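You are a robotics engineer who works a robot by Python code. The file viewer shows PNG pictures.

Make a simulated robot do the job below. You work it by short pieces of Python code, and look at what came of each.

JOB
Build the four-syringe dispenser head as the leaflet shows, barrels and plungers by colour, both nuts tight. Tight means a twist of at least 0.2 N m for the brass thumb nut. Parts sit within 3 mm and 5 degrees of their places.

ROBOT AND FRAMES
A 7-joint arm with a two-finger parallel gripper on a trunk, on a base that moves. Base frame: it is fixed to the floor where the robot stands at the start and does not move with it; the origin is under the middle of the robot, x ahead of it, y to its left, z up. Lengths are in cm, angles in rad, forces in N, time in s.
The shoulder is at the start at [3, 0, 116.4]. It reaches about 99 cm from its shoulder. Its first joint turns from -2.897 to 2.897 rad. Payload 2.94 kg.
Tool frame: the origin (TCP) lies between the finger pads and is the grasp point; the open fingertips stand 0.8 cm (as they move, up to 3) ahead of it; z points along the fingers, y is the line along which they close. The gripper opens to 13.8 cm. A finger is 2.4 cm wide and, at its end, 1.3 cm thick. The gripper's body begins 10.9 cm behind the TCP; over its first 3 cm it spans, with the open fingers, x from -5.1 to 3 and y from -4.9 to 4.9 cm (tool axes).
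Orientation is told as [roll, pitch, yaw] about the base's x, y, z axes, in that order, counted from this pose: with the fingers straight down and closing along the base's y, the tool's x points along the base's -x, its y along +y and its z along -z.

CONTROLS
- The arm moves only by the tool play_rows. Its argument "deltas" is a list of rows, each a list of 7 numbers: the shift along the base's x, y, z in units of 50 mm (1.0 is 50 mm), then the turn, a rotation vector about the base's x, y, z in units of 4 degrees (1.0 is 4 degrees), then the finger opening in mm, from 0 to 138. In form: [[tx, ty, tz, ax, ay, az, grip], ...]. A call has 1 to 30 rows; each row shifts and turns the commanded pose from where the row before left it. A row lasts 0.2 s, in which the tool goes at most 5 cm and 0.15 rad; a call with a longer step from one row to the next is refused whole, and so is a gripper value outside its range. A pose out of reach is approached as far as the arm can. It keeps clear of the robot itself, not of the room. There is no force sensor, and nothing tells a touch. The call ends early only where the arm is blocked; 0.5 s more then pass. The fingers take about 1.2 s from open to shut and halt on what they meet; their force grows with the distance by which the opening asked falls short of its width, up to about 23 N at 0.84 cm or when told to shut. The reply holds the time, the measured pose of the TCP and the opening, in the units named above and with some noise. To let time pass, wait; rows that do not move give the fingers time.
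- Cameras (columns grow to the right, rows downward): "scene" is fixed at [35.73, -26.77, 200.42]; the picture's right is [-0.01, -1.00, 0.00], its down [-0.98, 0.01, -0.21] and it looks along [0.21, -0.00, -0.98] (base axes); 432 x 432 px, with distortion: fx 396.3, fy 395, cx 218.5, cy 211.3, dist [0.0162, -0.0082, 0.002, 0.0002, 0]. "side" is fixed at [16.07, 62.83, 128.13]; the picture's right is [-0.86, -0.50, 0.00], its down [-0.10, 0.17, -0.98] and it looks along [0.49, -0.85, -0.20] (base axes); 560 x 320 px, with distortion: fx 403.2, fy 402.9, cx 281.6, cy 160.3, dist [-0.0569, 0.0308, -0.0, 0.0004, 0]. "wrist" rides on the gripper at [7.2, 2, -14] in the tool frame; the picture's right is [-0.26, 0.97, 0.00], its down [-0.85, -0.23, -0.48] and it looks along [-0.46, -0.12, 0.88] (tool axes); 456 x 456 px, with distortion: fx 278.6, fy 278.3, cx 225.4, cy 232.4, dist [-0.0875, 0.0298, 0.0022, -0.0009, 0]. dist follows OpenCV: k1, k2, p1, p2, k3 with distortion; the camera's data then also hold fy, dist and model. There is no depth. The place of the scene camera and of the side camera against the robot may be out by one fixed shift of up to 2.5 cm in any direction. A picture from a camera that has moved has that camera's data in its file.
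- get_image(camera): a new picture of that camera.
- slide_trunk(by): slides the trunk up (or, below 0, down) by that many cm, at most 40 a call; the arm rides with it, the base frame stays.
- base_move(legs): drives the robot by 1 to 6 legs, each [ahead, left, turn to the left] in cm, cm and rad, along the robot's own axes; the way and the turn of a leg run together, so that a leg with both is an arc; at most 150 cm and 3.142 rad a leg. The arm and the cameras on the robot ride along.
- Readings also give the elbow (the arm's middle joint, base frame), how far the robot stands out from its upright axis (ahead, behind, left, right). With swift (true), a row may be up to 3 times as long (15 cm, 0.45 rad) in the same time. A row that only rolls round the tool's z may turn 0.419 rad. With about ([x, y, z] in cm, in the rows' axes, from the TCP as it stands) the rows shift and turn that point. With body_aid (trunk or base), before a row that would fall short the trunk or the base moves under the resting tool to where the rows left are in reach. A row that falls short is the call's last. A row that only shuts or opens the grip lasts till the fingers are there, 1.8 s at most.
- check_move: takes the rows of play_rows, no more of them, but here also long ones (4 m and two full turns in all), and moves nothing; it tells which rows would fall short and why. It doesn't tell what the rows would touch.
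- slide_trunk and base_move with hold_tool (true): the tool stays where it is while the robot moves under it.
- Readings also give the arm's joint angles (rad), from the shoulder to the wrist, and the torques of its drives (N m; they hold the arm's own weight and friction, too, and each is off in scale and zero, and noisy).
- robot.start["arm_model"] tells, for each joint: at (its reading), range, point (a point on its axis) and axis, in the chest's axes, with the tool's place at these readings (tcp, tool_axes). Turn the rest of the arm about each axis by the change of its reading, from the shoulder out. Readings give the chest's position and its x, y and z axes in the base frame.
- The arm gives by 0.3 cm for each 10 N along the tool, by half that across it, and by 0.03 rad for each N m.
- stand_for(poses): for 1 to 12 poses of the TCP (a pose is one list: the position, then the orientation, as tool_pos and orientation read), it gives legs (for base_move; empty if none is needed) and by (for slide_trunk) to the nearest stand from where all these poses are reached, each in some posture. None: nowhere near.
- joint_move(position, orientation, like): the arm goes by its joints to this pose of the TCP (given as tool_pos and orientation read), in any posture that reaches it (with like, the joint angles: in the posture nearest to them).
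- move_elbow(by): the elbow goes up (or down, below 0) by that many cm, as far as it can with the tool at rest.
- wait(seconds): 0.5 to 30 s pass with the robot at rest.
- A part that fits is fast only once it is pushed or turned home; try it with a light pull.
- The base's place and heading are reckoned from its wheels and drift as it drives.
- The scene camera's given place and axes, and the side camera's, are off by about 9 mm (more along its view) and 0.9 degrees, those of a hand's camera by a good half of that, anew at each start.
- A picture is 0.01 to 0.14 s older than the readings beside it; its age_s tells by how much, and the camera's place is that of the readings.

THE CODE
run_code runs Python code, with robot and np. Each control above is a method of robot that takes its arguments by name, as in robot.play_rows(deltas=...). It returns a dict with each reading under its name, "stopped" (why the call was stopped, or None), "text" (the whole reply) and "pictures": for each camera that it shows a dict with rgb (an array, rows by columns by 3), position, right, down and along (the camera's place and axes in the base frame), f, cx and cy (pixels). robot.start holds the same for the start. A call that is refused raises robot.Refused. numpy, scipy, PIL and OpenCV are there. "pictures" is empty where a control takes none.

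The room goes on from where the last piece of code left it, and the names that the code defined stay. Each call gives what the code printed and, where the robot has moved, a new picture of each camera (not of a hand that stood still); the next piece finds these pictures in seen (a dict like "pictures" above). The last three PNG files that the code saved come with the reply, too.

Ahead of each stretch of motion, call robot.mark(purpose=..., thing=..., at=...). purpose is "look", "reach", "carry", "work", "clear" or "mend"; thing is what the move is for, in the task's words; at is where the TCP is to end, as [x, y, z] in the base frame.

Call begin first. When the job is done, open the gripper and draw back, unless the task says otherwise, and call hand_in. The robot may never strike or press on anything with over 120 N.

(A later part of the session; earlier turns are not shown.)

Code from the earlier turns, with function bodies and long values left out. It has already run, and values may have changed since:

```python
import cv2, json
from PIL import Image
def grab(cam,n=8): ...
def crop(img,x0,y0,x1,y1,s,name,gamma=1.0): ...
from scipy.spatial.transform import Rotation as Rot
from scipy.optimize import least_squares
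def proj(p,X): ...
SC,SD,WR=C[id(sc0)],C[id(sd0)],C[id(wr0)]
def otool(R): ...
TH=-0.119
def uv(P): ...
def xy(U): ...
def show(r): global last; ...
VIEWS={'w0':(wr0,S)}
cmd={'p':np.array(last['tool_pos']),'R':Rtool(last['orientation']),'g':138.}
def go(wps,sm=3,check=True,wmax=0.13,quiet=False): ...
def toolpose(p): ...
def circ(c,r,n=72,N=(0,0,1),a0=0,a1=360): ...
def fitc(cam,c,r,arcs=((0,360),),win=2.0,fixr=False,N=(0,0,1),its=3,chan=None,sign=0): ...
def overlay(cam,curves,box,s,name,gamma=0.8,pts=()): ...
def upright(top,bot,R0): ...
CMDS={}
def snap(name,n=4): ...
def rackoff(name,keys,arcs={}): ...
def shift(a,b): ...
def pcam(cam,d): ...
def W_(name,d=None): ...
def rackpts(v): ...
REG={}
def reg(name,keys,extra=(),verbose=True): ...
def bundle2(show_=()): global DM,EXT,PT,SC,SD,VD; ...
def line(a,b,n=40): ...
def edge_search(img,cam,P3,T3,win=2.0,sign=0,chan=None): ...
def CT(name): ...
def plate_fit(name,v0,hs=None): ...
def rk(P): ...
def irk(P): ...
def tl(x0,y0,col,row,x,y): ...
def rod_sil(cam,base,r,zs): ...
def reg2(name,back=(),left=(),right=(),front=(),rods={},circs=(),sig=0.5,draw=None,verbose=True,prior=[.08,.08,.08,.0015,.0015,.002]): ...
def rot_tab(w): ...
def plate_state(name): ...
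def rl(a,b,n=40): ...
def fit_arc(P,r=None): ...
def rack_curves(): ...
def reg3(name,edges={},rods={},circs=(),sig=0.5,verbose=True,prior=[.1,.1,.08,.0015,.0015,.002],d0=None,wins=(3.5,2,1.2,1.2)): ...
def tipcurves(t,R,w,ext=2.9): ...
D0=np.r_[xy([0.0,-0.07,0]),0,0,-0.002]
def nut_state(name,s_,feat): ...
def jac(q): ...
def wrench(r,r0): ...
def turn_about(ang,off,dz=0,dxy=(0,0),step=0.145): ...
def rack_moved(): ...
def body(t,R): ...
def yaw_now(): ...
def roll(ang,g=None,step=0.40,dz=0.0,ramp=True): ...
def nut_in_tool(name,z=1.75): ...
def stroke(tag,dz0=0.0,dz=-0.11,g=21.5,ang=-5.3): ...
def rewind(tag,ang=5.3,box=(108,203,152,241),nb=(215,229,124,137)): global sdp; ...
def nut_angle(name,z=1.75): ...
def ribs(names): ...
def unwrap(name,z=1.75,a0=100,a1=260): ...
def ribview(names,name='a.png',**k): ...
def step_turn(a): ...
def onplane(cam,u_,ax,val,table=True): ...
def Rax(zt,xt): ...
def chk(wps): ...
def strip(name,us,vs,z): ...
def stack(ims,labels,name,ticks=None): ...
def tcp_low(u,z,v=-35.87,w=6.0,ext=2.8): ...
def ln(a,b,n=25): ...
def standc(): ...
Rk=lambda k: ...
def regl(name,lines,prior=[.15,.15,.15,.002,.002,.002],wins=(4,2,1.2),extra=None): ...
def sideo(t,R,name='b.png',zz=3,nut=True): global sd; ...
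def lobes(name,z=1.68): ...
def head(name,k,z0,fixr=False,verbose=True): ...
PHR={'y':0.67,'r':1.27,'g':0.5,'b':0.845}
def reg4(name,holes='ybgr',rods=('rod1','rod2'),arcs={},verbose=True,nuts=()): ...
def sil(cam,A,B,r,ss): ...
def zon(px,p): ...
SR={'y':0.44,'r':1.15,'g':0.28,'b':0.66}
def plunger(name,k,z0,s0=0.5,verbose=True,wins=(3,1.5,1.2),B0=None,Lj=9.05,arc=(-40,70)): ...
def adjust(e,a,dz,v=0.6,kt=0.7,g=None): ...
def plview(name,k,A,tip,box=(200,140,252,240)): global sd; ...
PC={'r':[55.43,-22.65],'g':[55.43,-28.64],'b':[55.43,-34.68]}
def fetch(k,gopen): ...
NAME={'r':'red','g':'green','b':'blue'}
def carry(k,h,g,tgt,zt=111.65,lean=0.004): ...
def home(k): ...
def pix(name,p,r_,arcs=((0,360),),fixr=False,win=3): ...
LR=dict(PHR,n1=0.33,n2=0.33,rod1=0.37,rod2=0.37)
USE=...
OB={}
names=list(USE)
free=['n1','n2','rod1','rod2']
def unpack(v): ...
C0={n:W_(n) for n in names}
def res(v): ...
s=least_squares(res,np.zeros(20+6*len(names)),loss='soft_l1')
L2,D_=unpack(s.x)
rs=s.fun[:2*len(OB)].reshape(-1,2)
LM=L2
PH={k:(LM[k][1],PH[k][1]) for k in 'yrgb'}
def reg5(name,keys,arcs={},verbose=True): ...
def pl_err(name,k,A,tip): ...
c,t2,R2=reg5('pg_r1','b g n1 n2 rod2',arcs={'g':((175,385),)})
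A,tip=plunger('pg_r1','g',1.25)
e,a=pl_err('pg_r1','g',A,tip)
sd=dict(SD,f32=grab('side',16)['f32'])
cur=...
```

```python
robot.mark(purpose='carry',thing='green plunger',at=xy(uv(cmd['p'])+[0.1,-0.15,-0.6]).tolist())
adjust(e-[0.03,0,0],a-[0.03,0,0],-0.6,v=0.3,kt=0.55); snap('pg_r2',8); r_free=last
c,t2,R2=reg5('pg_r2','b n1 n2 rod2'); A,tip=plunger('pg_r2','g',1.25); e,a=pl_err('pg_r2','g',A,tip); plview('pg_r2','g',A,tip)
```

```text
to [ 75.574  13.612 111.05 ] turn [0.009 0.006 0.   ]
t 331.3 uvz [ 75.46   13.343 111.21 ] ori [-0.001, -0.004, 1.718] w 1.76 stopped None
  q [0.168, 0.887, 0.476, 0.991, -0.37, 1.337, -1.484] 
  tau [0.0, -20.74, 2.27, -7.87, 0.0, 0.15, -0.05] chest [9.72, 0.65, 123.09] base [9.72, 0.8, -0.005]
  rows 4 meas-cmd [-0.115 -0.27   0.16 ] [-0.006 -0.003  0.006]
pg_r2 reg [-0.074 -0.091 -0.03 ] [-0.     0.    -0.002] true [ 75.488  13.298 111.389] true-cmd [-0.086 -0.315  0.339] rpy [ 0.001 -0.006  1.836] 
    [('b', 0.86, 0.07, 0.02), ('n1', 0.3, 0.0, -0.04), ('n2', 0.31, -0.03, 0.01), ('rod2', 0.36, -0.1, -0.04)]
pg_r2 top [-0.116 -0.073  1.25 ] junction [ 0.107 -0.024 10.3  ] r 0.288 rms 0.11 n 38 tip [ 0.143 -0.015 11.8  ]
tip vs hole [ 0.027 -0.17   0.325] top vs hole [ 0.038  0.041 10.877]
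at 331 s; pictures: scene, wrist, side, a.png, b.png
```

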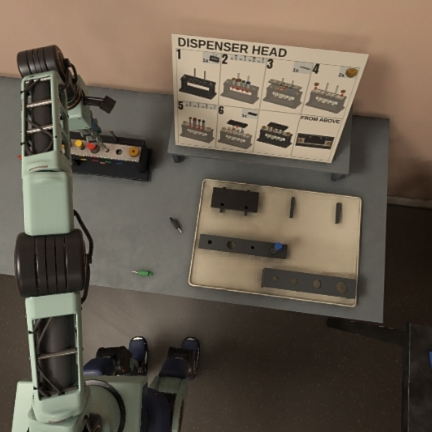

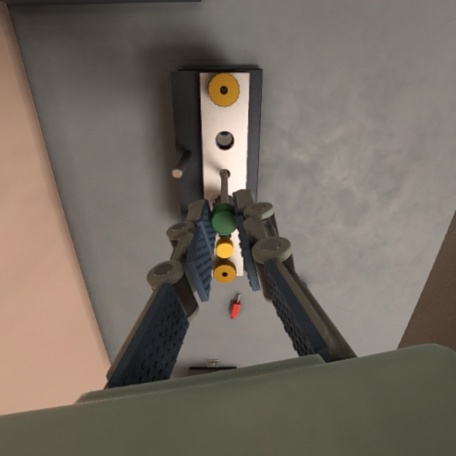

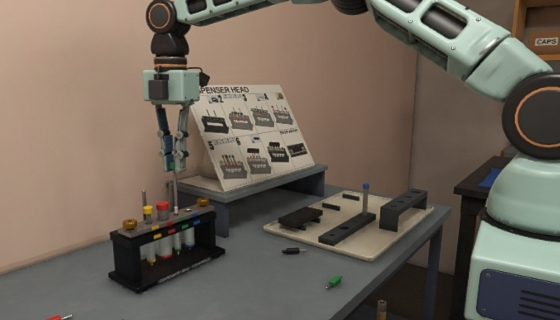

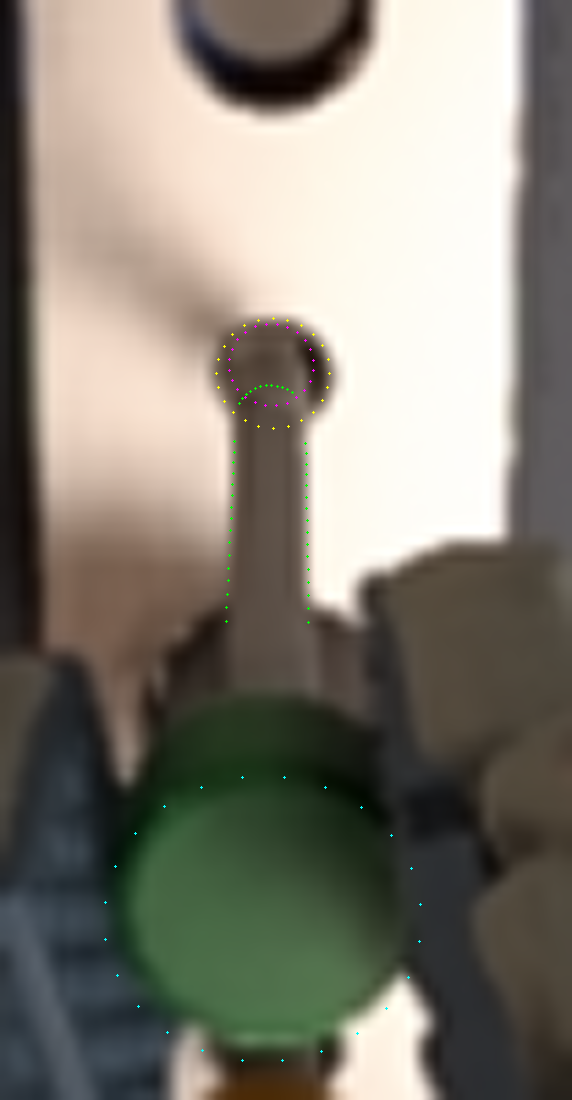

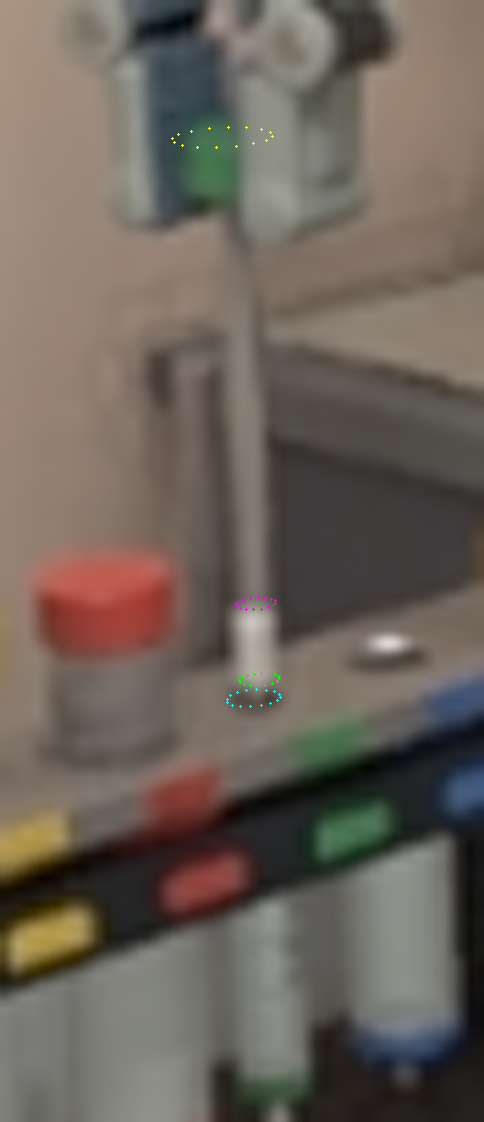

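```python
tip=np.array([-0.025,-0.065,11.95]); e,a=pl_err('pg_r2','g',A,tip)
def enter(k,d=(0,0),s1=0.65,s2=1.7):
    U1=uv(cmd['p'])+[*d,0]
    robot.mark(purpose='work',thing=NAME[k]+' plunger: push it into its barrel',at=xy(U1+[0,0,-s2]).tolist())
    go([(U1+[0,0,-0.12],None,None,0.3),(U1+[0,0,-s1],None,None,0.27)],sm=1,quiet=True); F=wrench(last,r_free)[0]; print(last['tool_pos'],F)
    if F[2]>-3:
        go([(U1+[0,0,-1.25],None,None,0.2)],sm=1,quiet=True); F=wrench(last,r_free)[0]; print(last['tool_pos'],F)
    if F[2]>-3:
        go([(U1+[0,0,-s2],None,None,0.25)],sm=1,quiet=True); F=wrench(last,r_free)[0]; print(last['tool_pos'],F)
    snap('p%s_r3'%k,6); head('p%s_r3'%k,k,1.25)
enter('g',(0.01,0.02)); c,t2,R2=reg5('pg_r3','b n1 n2 rod2'); e,a=pl_err('pg_r3','g',A,tip); plview('pg_r3','g',A,tip)
```

```text
tip vs hole [0.031 0.007 0.176] top vs hole [ 0.038  0.041 10.877]
[76.46, 4.3, 110.65] [ 0.3  0.2 -0.5]
[76.42, 4.27, 110.0] [-0.9  0.4 -0.6]
[76.45, 4.35, 109.63] [-0.2 -0.2 -0.7]
pg_r3 head in tool [-0.092 -0.034  1.25 ] r 0.789 rms 0.2
pg_r3 reg [-0.029 -0.124 -0.045] [-0.001  0.    -0.001] true [ 75.504  13.337 109.707] true-cmd [-0.081 -0.296  0.357] rpy [ 0.    -0.004  1.836] 
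    [('b', 0.86, 0.08, 0.05), ('n1', 0.3, -0.01, -0.1), ('n2', 0.31, -0.04, -0.05), ('rod2', 0.39, -0.01, 0.46)]
tip vs hole [ 0.055  0.028 -1.506] top vs hole [0.054 0.078 9.194]
at 334 s; pictures: scene, wrist, side, a.png, b.png
```

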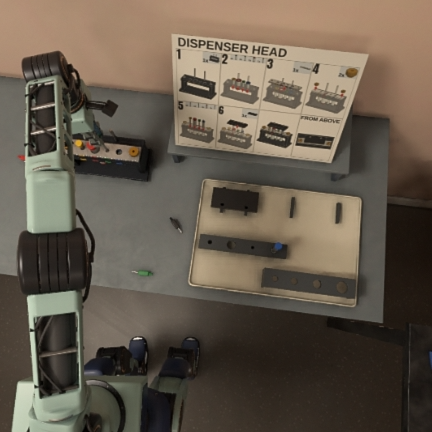

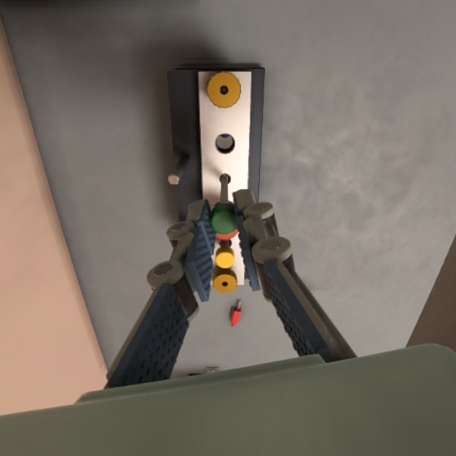

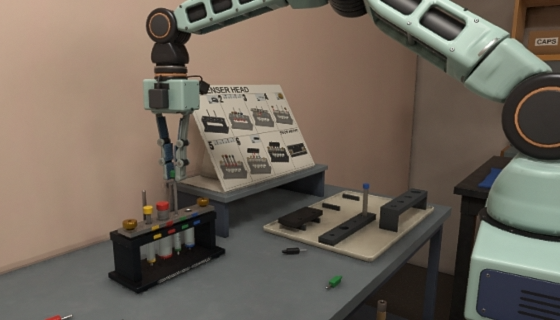

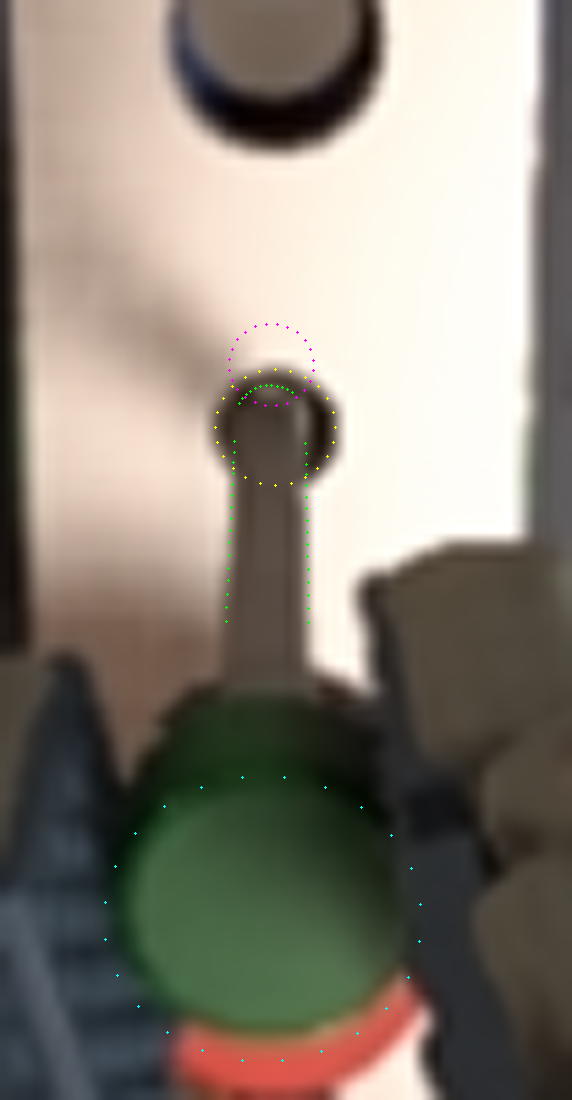

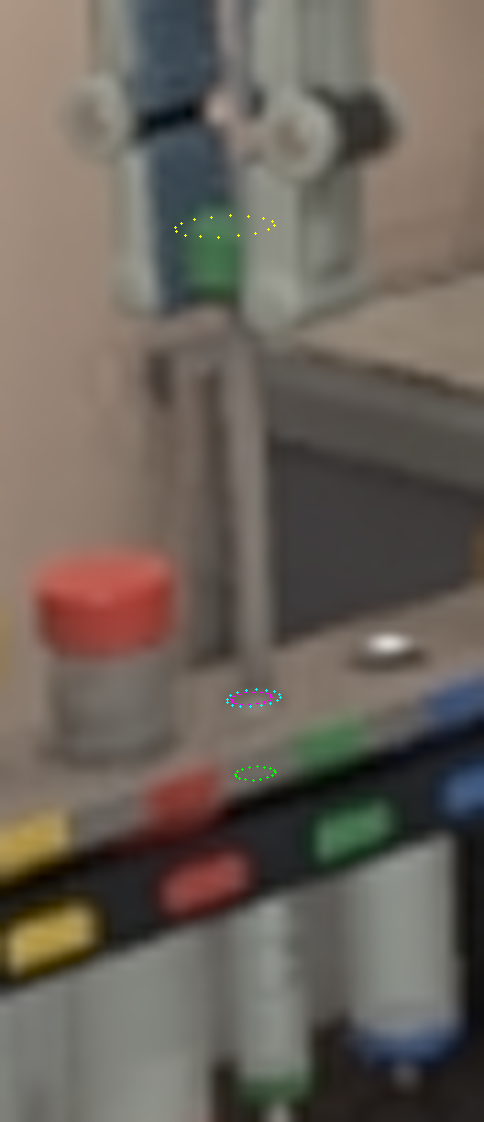

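```python
home('g')
```

```text
103.7 103.85 [ 0.3  0.4 -0.8]
102.8 103.56 [ 0.7  0.2 -9.3]
pg_r6 head in tool [-0.114 -0.06   1.25 ] r 0.81 rms 0.2
pg_r6 tool [ 75.584  13.399 103.748] rpy(table) [-0.003 -0.006  1.836] cmd [ 75.584  13.662 102.8  ]
at 337 s; pictures: scene, wrist, side, b.png, a.png
```

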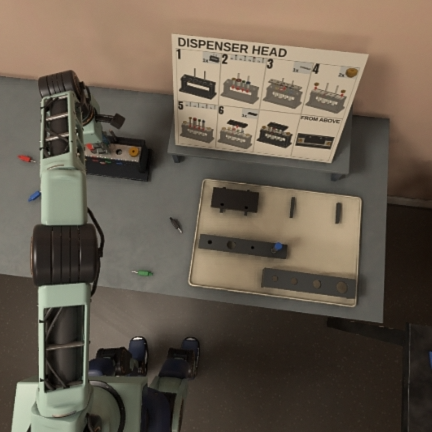

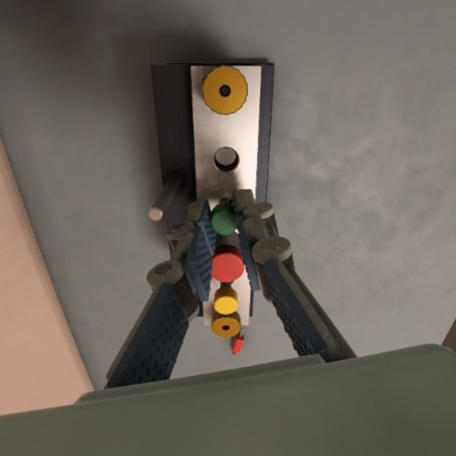

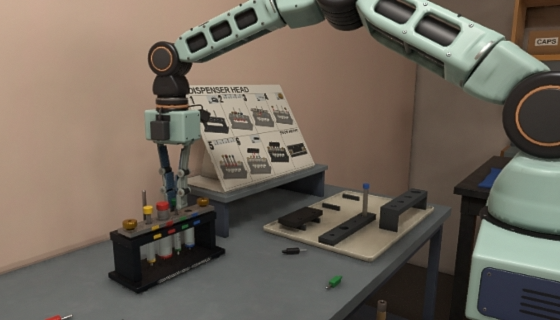

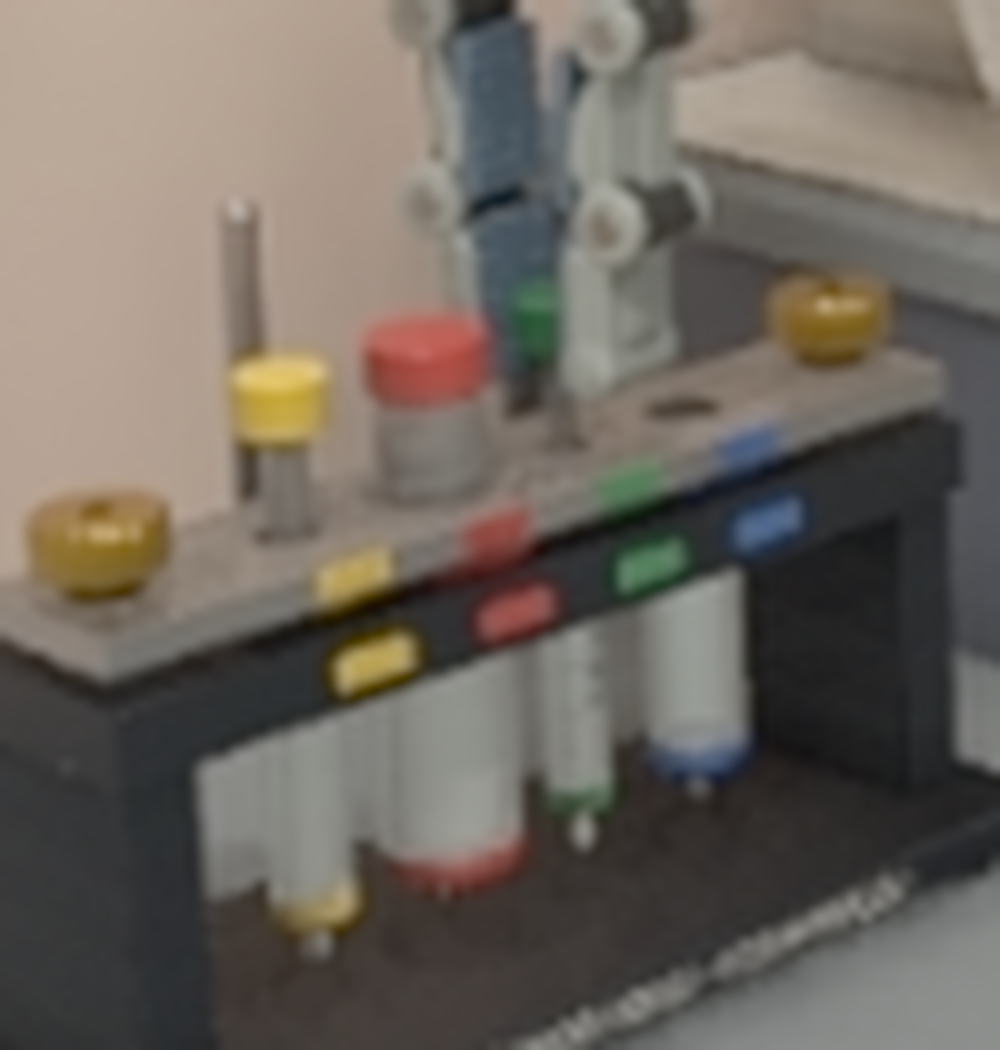

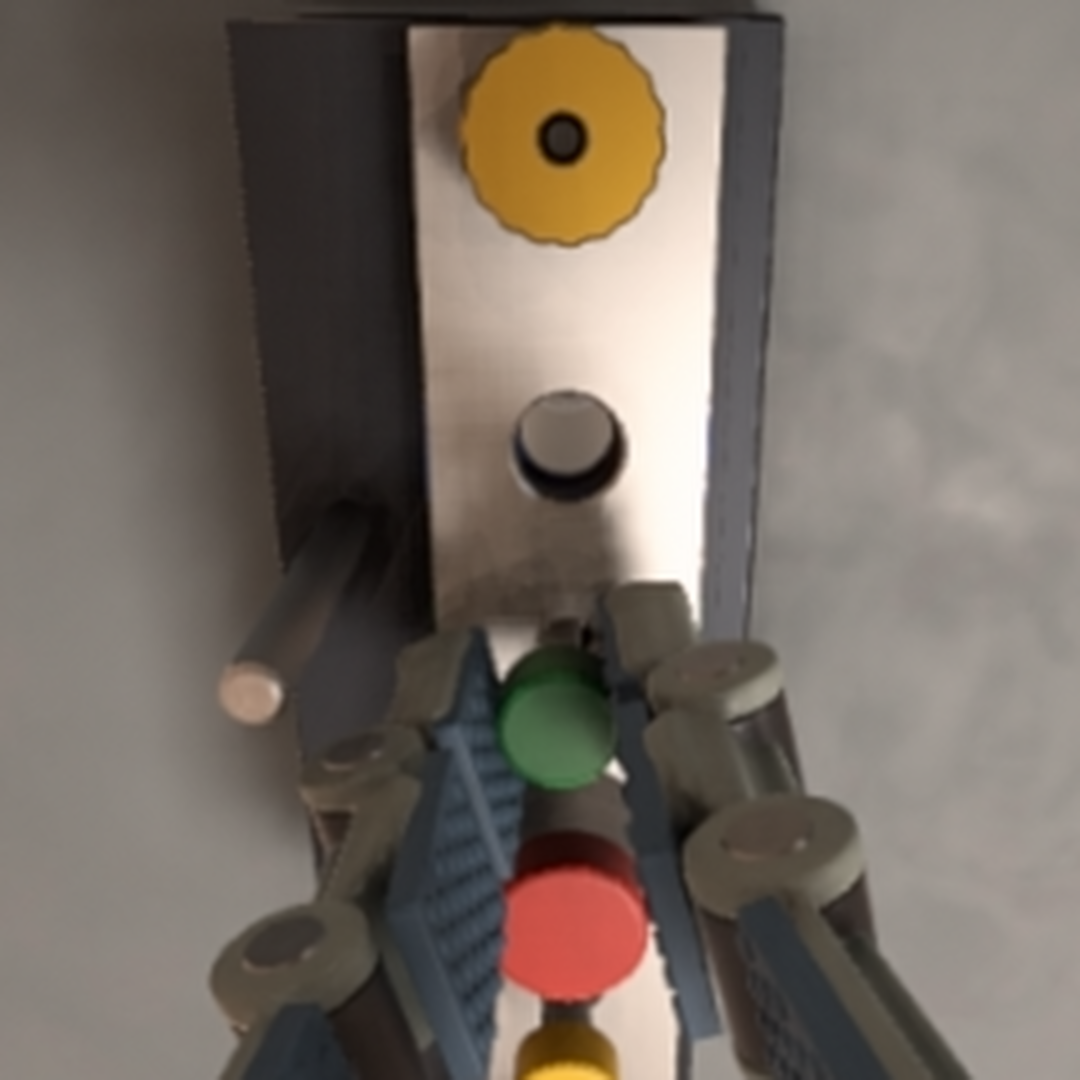

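```python
U0=uv(cmd['p']); U0[2]=103.4
robot.mark(purpose='clear',thing='green plunger',at=xy(U0+[0,0,5]).tolist())
go([(U0,None,26,1)],sm=1,quiet=True)
PC['b']=[55.46,-34.72]
h=fetch('b',29)
sd=grab('side',10); crop(sd,120,170,220,275,10,'b.png',0.6)
```

```text
t 343.1 uvz [ 55.386 -34.992 100.46 ] ori [-0.005, 0.005, 1.146] w 2.84 stopped None
  q [1.038, 0.782, 0.312, 1.492, -0.281, 0.906, -1.789] 
  tau [-0.16, -19.31, 1.55, -6.43, 0.05, -0.06, -0.02] chest [9.69, 0.77, 123.16] base [9.72, 0.8, -0.005]
  rows 25 meas-cmd [-0.074 -0.272  0.26 ] [-0.01  -0.002  0.004]
pb_at tool [ 55.451 -34.95  100.606] rpy(table) [-0.004  0.003  1.267] cmd [ 55.46 -34.72 100.2 ]
pb_at head in tool [-0.005  0.067  1.25 ] r 0.903 rms 0.11
at 343 s; pictures: scene, wrist, side, a.png, b.png
```

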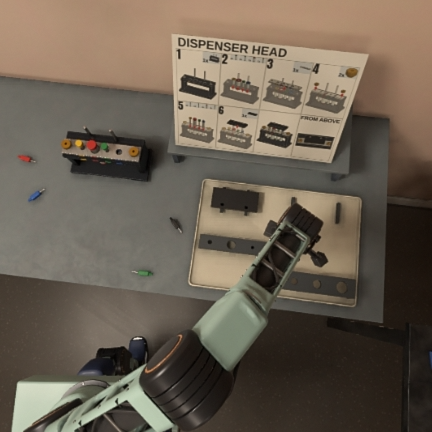

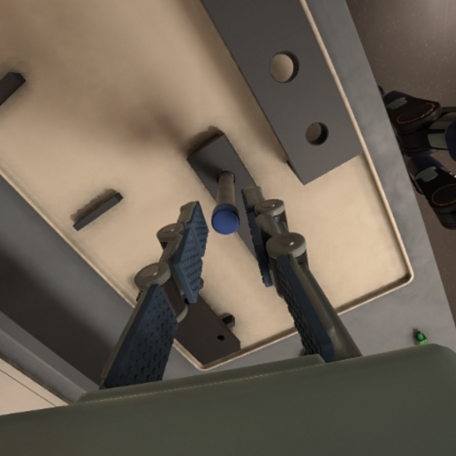

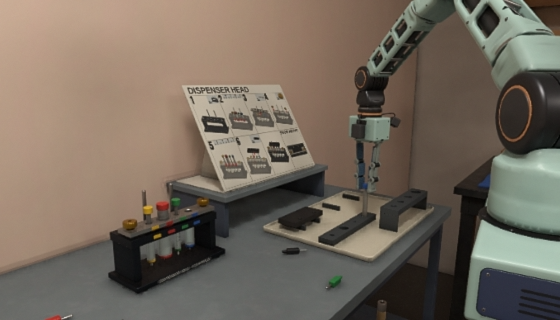

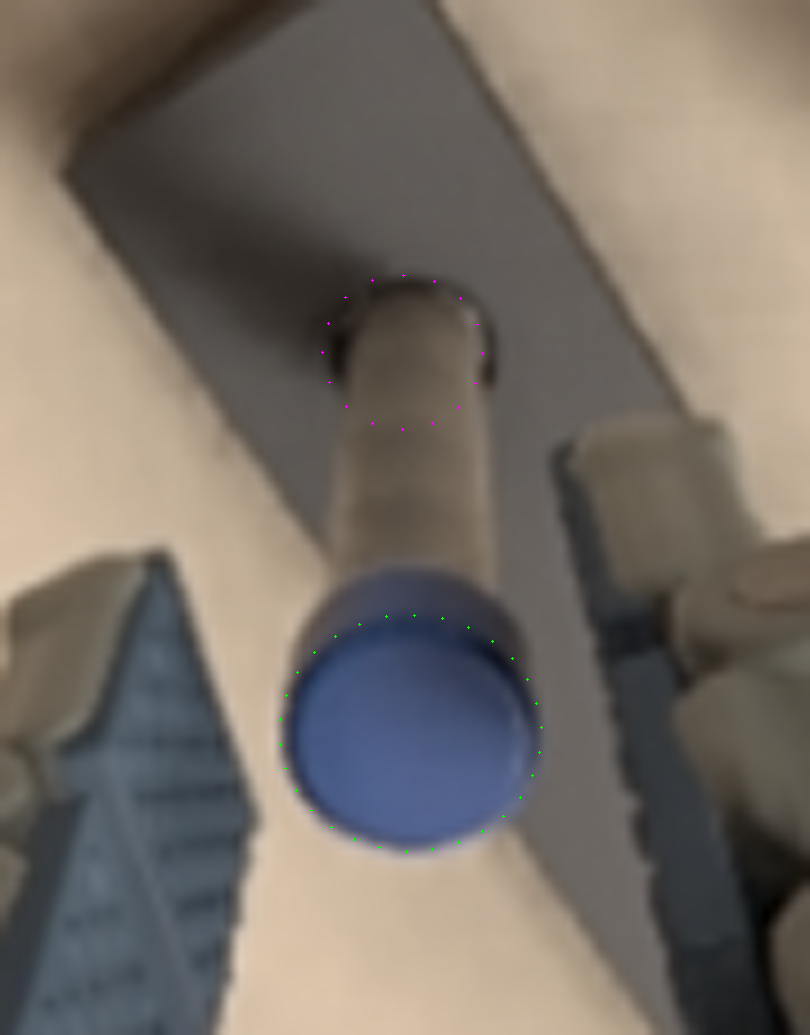

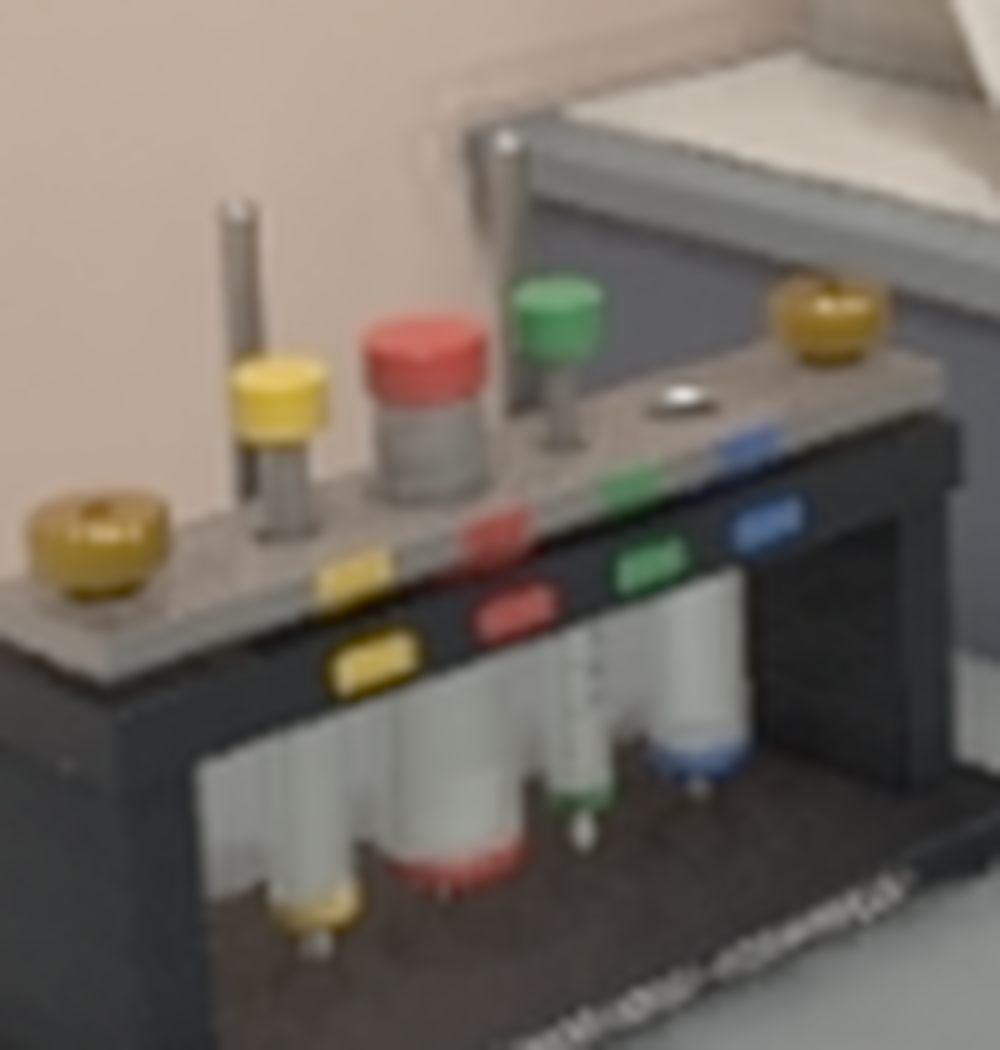

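```python
carry('b',h,10,[75.42,10.57],lean=0.002)
c,t2,R2=reg5('pb_r1','b n2',arcs={'b':((165,330),)}); A,tip=plunger('pb_r1','b',1.25); e,a=pl_err('pb_r1','b',A,tip); plview('pb_r1','b',A,tip,box=(195,110,258,240))
```

```text
width 1.75
pb_grip head in tool [ 0.065 -0.013  1.25 ] r 1.0 rms 0.23
t 349.1 uvz [ 75.194  10.26  111.76 ] ori [-0.005, 0.005, 1.146] w 1.75 stopped None
  q [0.176, 0.845, 0.387, 1.03, -0.302, 1.314, -0.984] 
  tau [-0.43, -20.57, 2.22, -8.07, -0.08, 0.06, 0.04] chest [9.7, 0.78, 123.16] base [9.72, 0.8, -0.005]
  rows 23 meas-cmd [-0.226 -0.31   0.11 ] [-0.006 -0.001  0.004]
pb_r1 reg [0.007 0.033 0.083] [ 0.     0.    -0.002] true [ 75.362  10.307 112.037] true-cmd [-0.058 -0.263  0.387] rpy [-0.004  0.003  1.266] 
    [('b', 0.84, 0.1, 0.14), ('n2', 0.31, -0.06, -0.09)]
pb_r1 top [-0.117 -0.115  1.25 ] junction [-0.116 -0.021 10.3  ] r 0.653 rms 0.11 n 42 tip [-0.116 -0.006 11.8  ]
tip vs hole [-0.049  0.138  0.973] top vs hole [ 0.029  0.148 11.524]
at 349 s; pictures: scene, wrist, side, a.png, b.png
```

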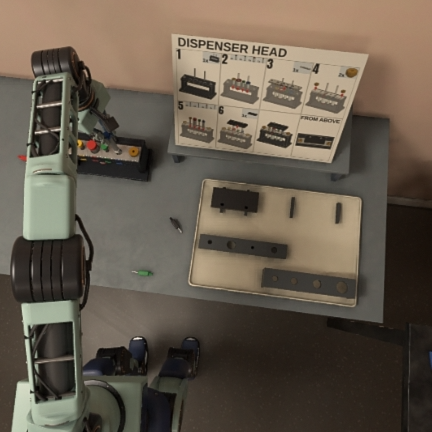

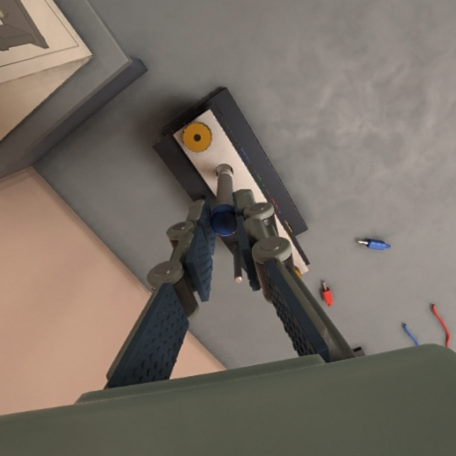

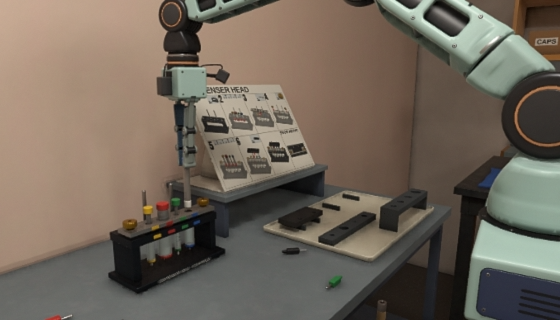

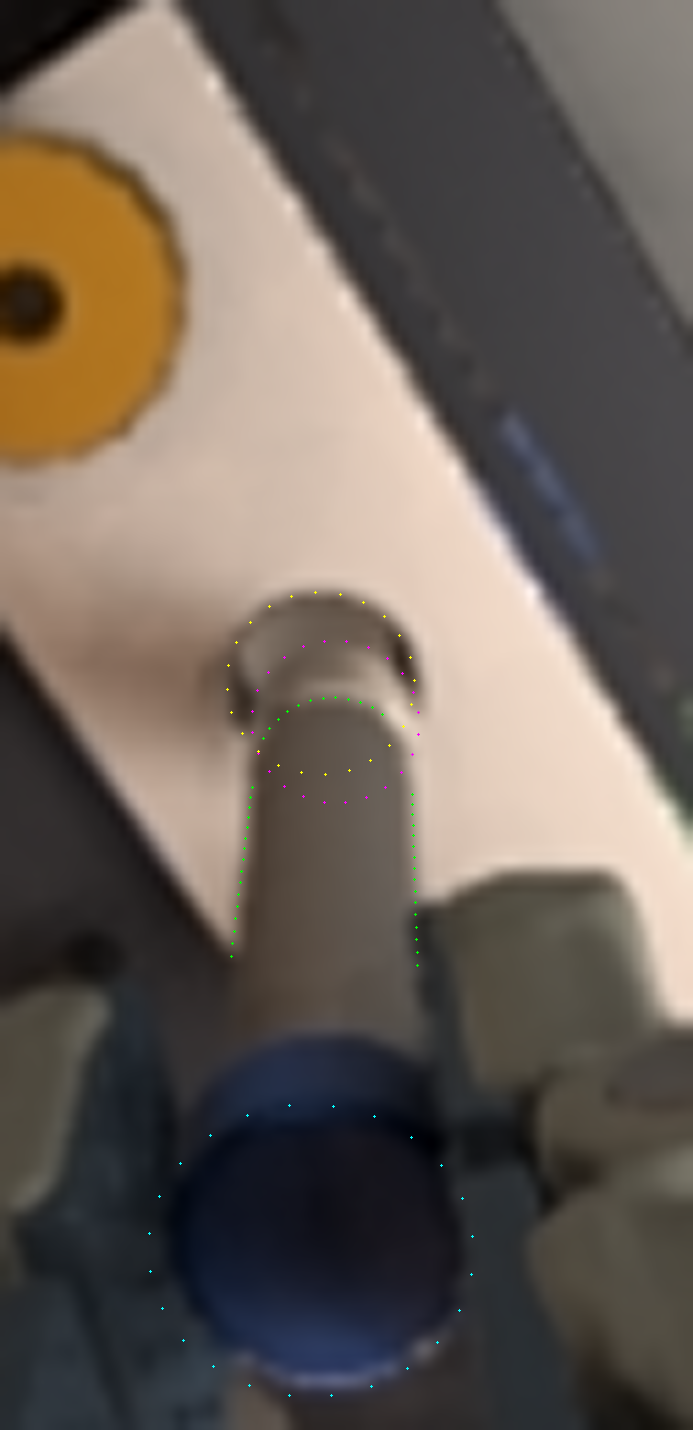

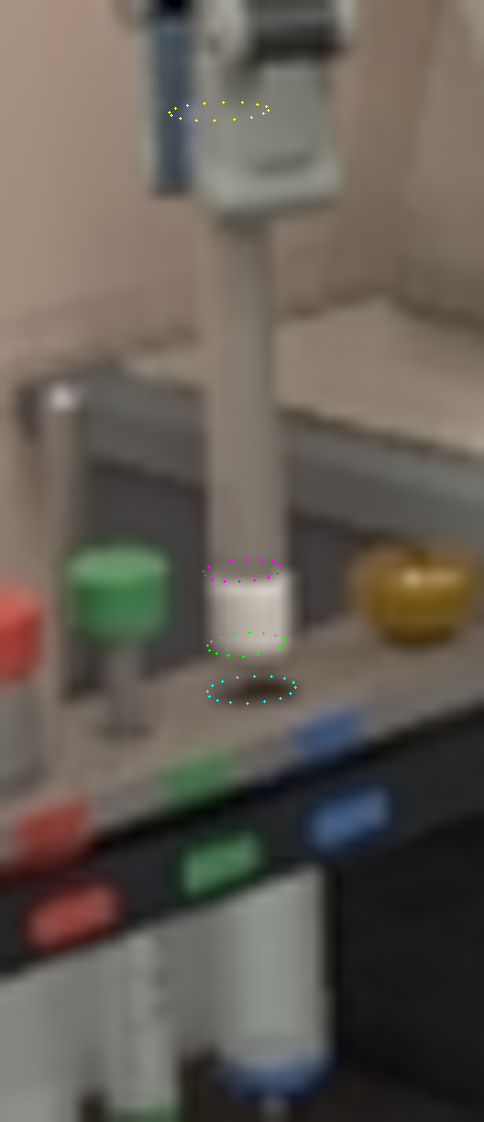

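```python
U1=uv(cmd['p'])+[0.035,-0.09,-0.7]
robot.mark(purpose='carry',thing='blue plunger',at=xy(U1).tolist())
go([(U1+[0,0,0.3],None,None,0.5),(U1,None,None,0.4)],sm=1); snap('pb_r2',8); print(wrench(last,r_free)); r_free=last
c,t2,R2=reg5('pb_r2','n2 rod1'); e,a=pl_err('pb_r2','b',A,tip); c,t2,R2=reg5('pb_r2','b n2 rod1',arcs={'b':((165,330),)}); e,a=pl_err('pb_r2','b',A,tip); plview('pb_r2','b',A,tip,box=(195,110,258,240))
```

```text
t 349.9 uvz [ 75.268  10.147 111.2  ] ori [-0.005, 0.005, 1.146] w 1.75 stopped None
  q [0.178, 0.85, 0.384, 1.04, -0.304, 1.299, -0.984] 
  tau [0.18, -20.39, 2.02, -7.42, -0.04, 0.0, -0.05] chest [9.69, 0.78, 123.16] base [9.72, 0.8, -0.005]
  rows 2 meas-cmd [-0.187 -0.333  0.25 ] [-0.006 -0.001  0.004]
(array([ 0.1, -0.4, -1. ]), array([ 0.112, -0.002,  0.083]))
pb_r2 reg [ 0.049 -0.016  0.052] [ 0.     0.    -0.003] true [ 75.397  10.206 111.262] true-cmd [-0.058 -0.274  0.312] rpy [-0.002  0.003  1.267] 
    [('n2', 0.32, 0.04, -0.02), ('rod1', 0.33, -0.22, 0.22)]
tip vs hole [-0.033  0.041  0.199] top vs hole [ 0.061  0.048 10.749]
pb_r2 reg [ 0.048 -0.005  0.079] [ 0.     0.    -0.004] true [ 75.396  10.217 111.288] true-cmd [-0.059 -0.263  0.338] rpy [-0.002  0.003  1.267] 
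    [('b', 0.84, 0.1, 0.31), ('n2', 0.32, -0.03, -0.16), ('rod1', 0.33, -0.29, -0.05)]
tip vs hole [-0.034  0.054  0.225] top vs hole [ 0.06   0.059 10.775]
at 350 s; pictures: scene, wrist, side, a.png, b.png
```

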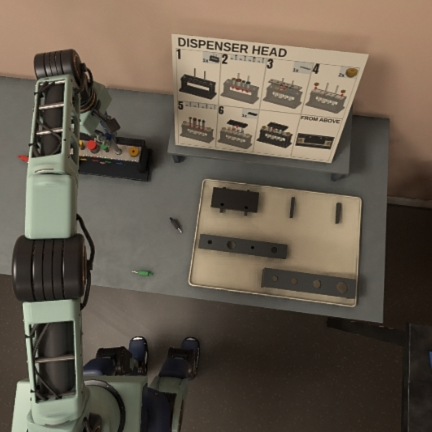

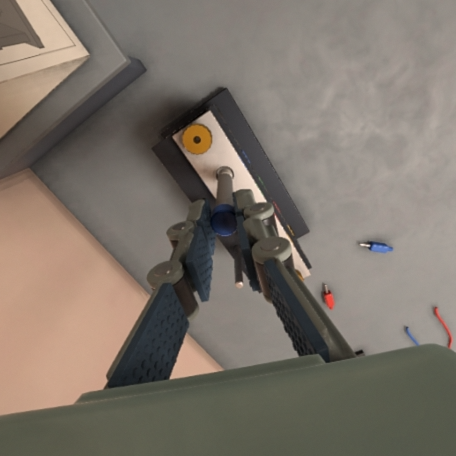

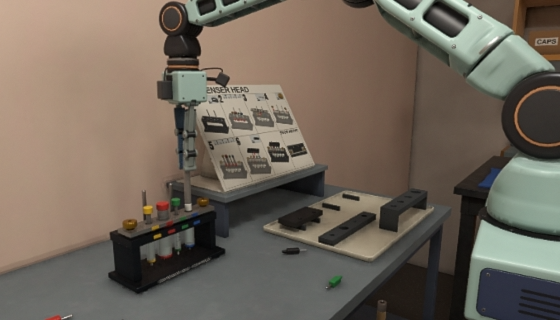

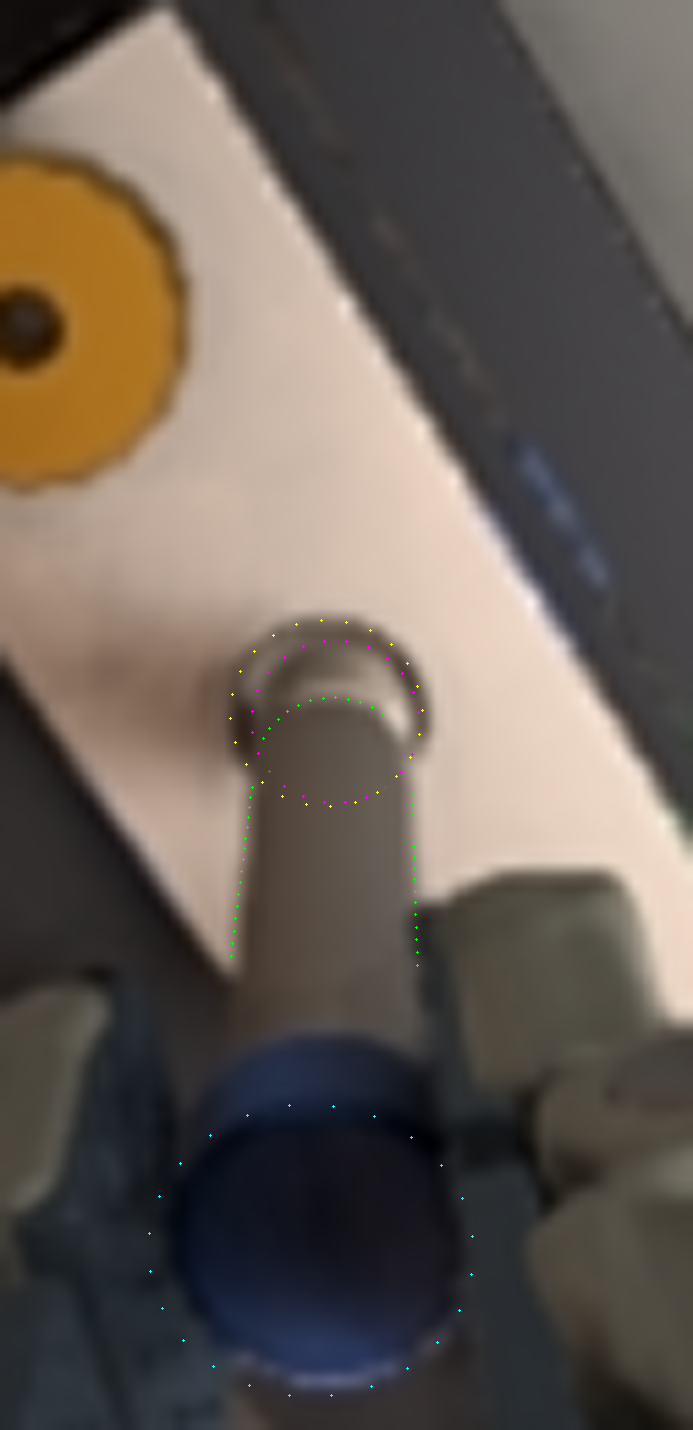

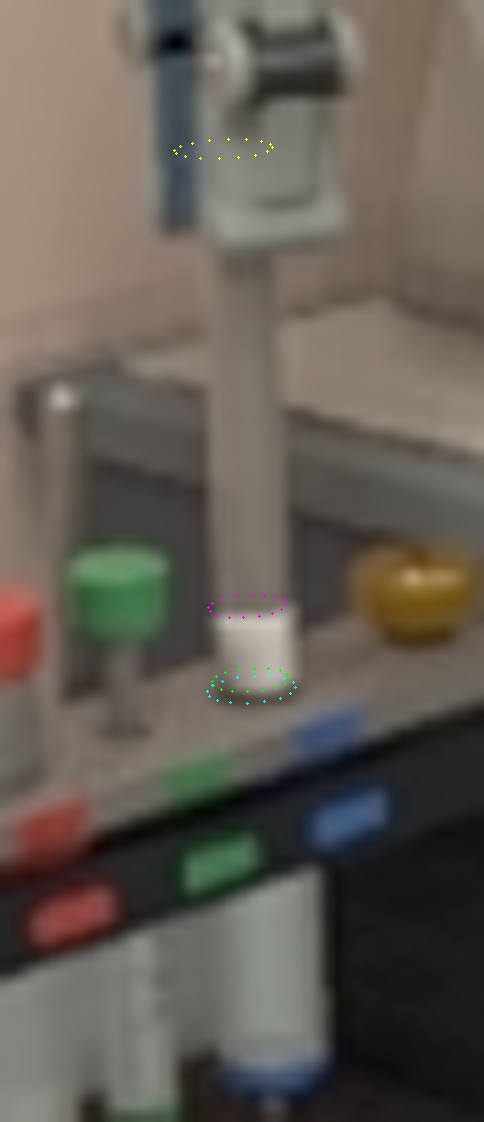

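```python
enter('b',(0.015,-0.02))
F=wrench(last,r_free)[0]
if F[2]>-3 and last['tool_pos'][2]<109.85: home('b')
```

```text
[76.05, 1.18, 110.45] [-0.5  0.2  1.4]
[75.93, 1.2, 109.92] [-1.1  0.8  1.4]
[75.91, 1.23, 109.45] [-0.2  0.4  0.5]
pb_r3 head in tool [-0.118 -0.093  1.25 ] r 0.876 rms 0.39
103.7 103.85 [-0.4  0.2  0.7]
102.8 103.62 [ 0.5 -0.1 -8.8]
pb_r6 head in tool [-0.075 -0.073  1.25 ] r 0.859 rms 0.29
pb_r6 tool [ 75.395  10.149 103.699] rpy(table) [-0.008 -0.     1.271] cmd [ 75.47  10.49 102.8 ]
at 356 s; pictures: scene, wrist, side, b.png, a.png
```

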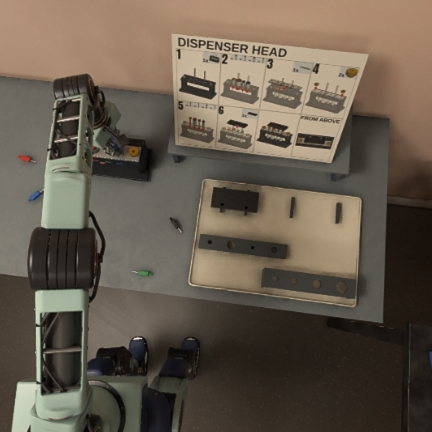

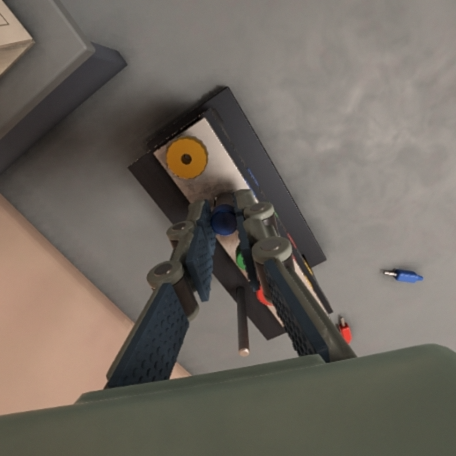

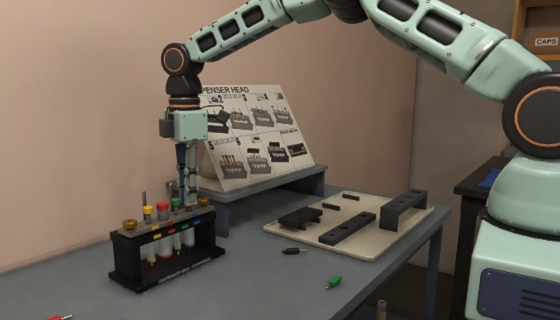

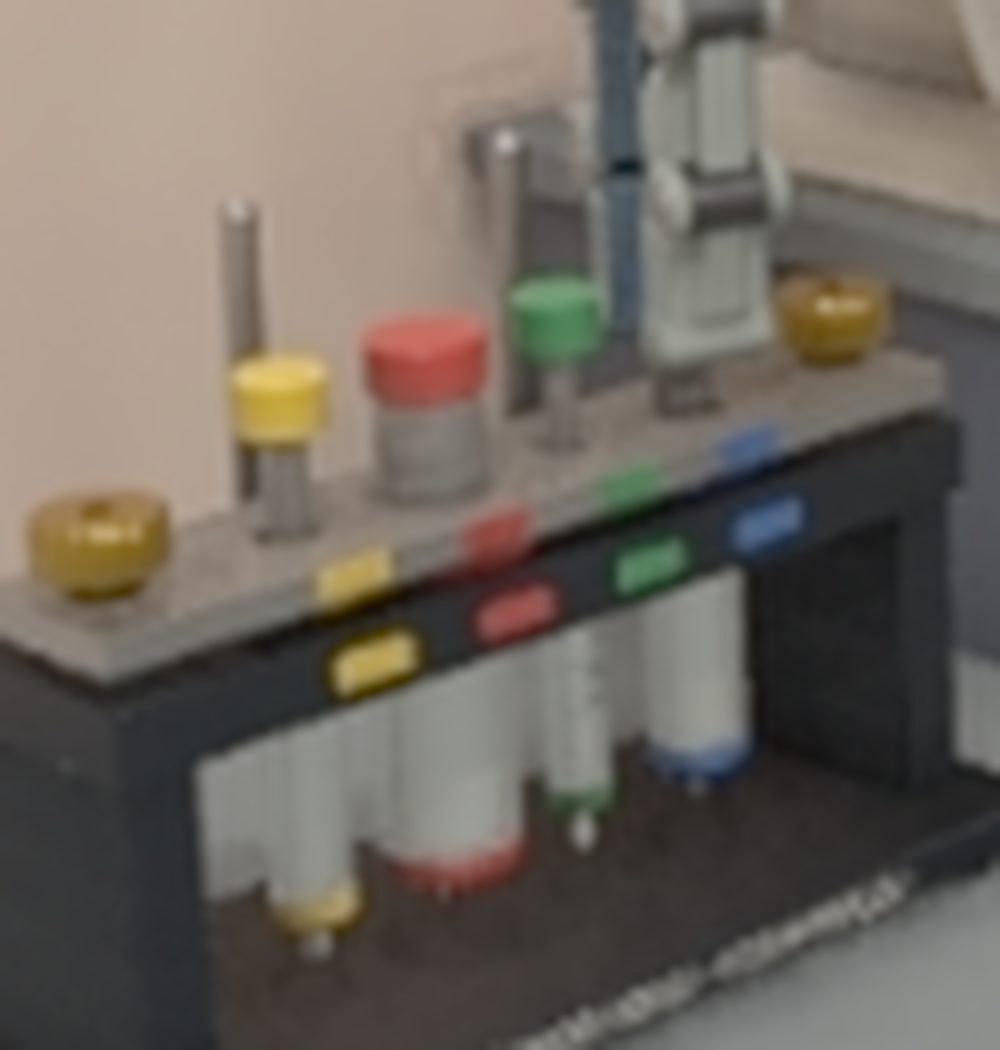

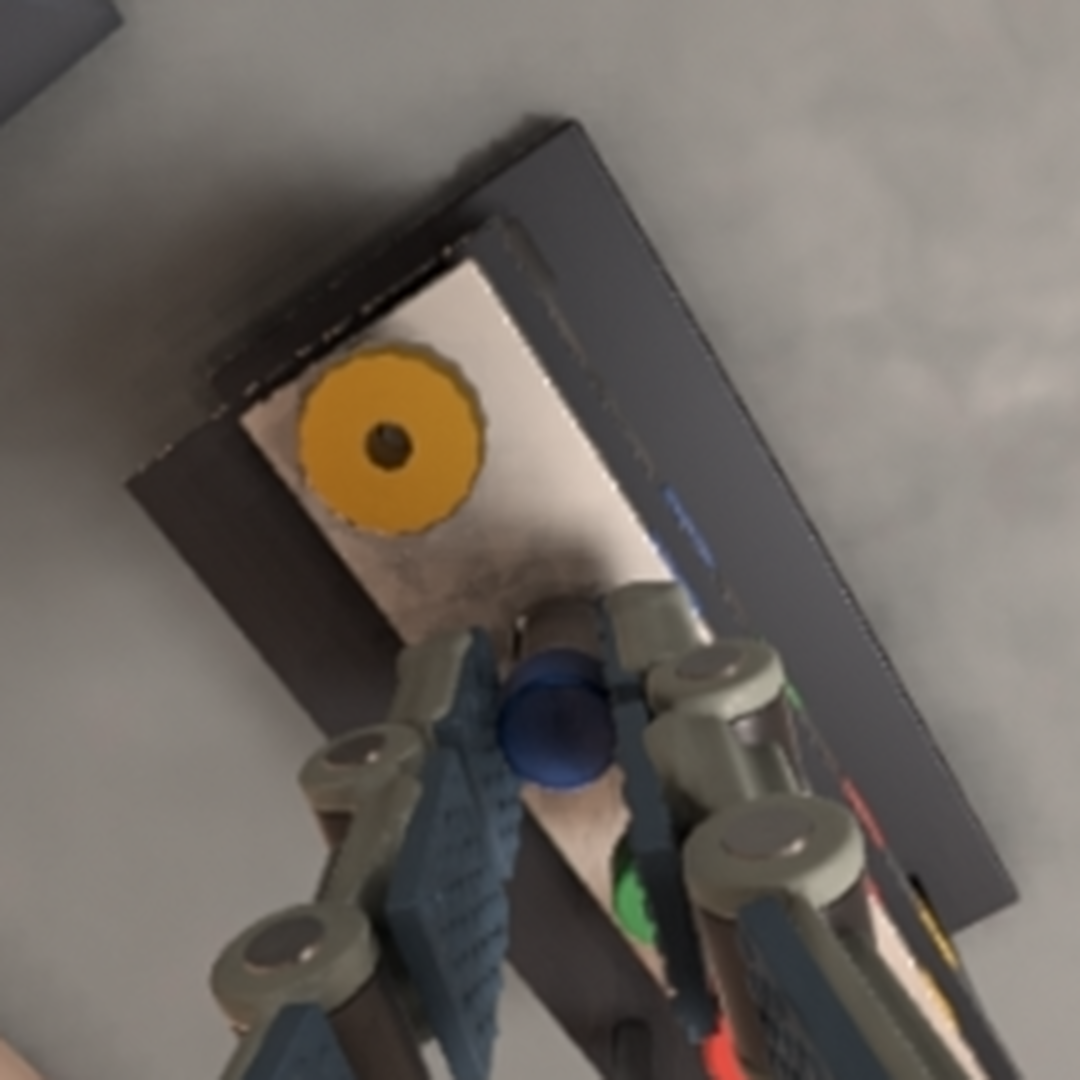

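```python
tiles=[]
for n in ['py_pre','py_at','pg_at','b_pre','n2_top','n2_push']:
    c=W_(n); q=proj(c,xy([68,-22.6,90.8]))[0]; print(n,uv(c['position']),q)
    x,y=q.astype(int); im=np.pad(c['f32'],((100,100),(100,100),(0,0)))[y+15:y+185,x+15:x+185]
    im=cv2.resize(im,None,fx=3,fy=3,interpolation=cv2.INTER_CUBIC); im=np.ascontiguousarray((255*(np.clip(im,0,255)/255)**0.55).astype(np.uint8)); cv2.putText(im,n,(4,16),0,0.6,(255,0,0),2); tiles.append(im)
Image.fromarray(np.vstack([np.hstack(tiles[i:i+3]) for i in range(0,6,3)])).save('a.png')
crop(W_('py_pre'),15,60,155,230,7,'b.png',0.55)
sd=grab('side',16); crop(sd,270,198,332,238,20,'c.png',0.5)
```

```text
py_pre [ 53.236 -24.005 118.641] [ 87.285 148.093]
py_at [ 53.27  -24.03  114.721] [ 68.662 159.085]
pg_at [ 55.074 -36.376 114.821] [ 98.976 241.427]
b_pre [ 62.208 -35.154 115.792] [383.431 121.068]
n2_top [ 44.851 -33.845 112.591] [388.625 299.949]
n2_push [ 35.794 -28.784 101.418] [222.36   24.136]
at 356 s; pictures: a.png, b.png, c.png
```

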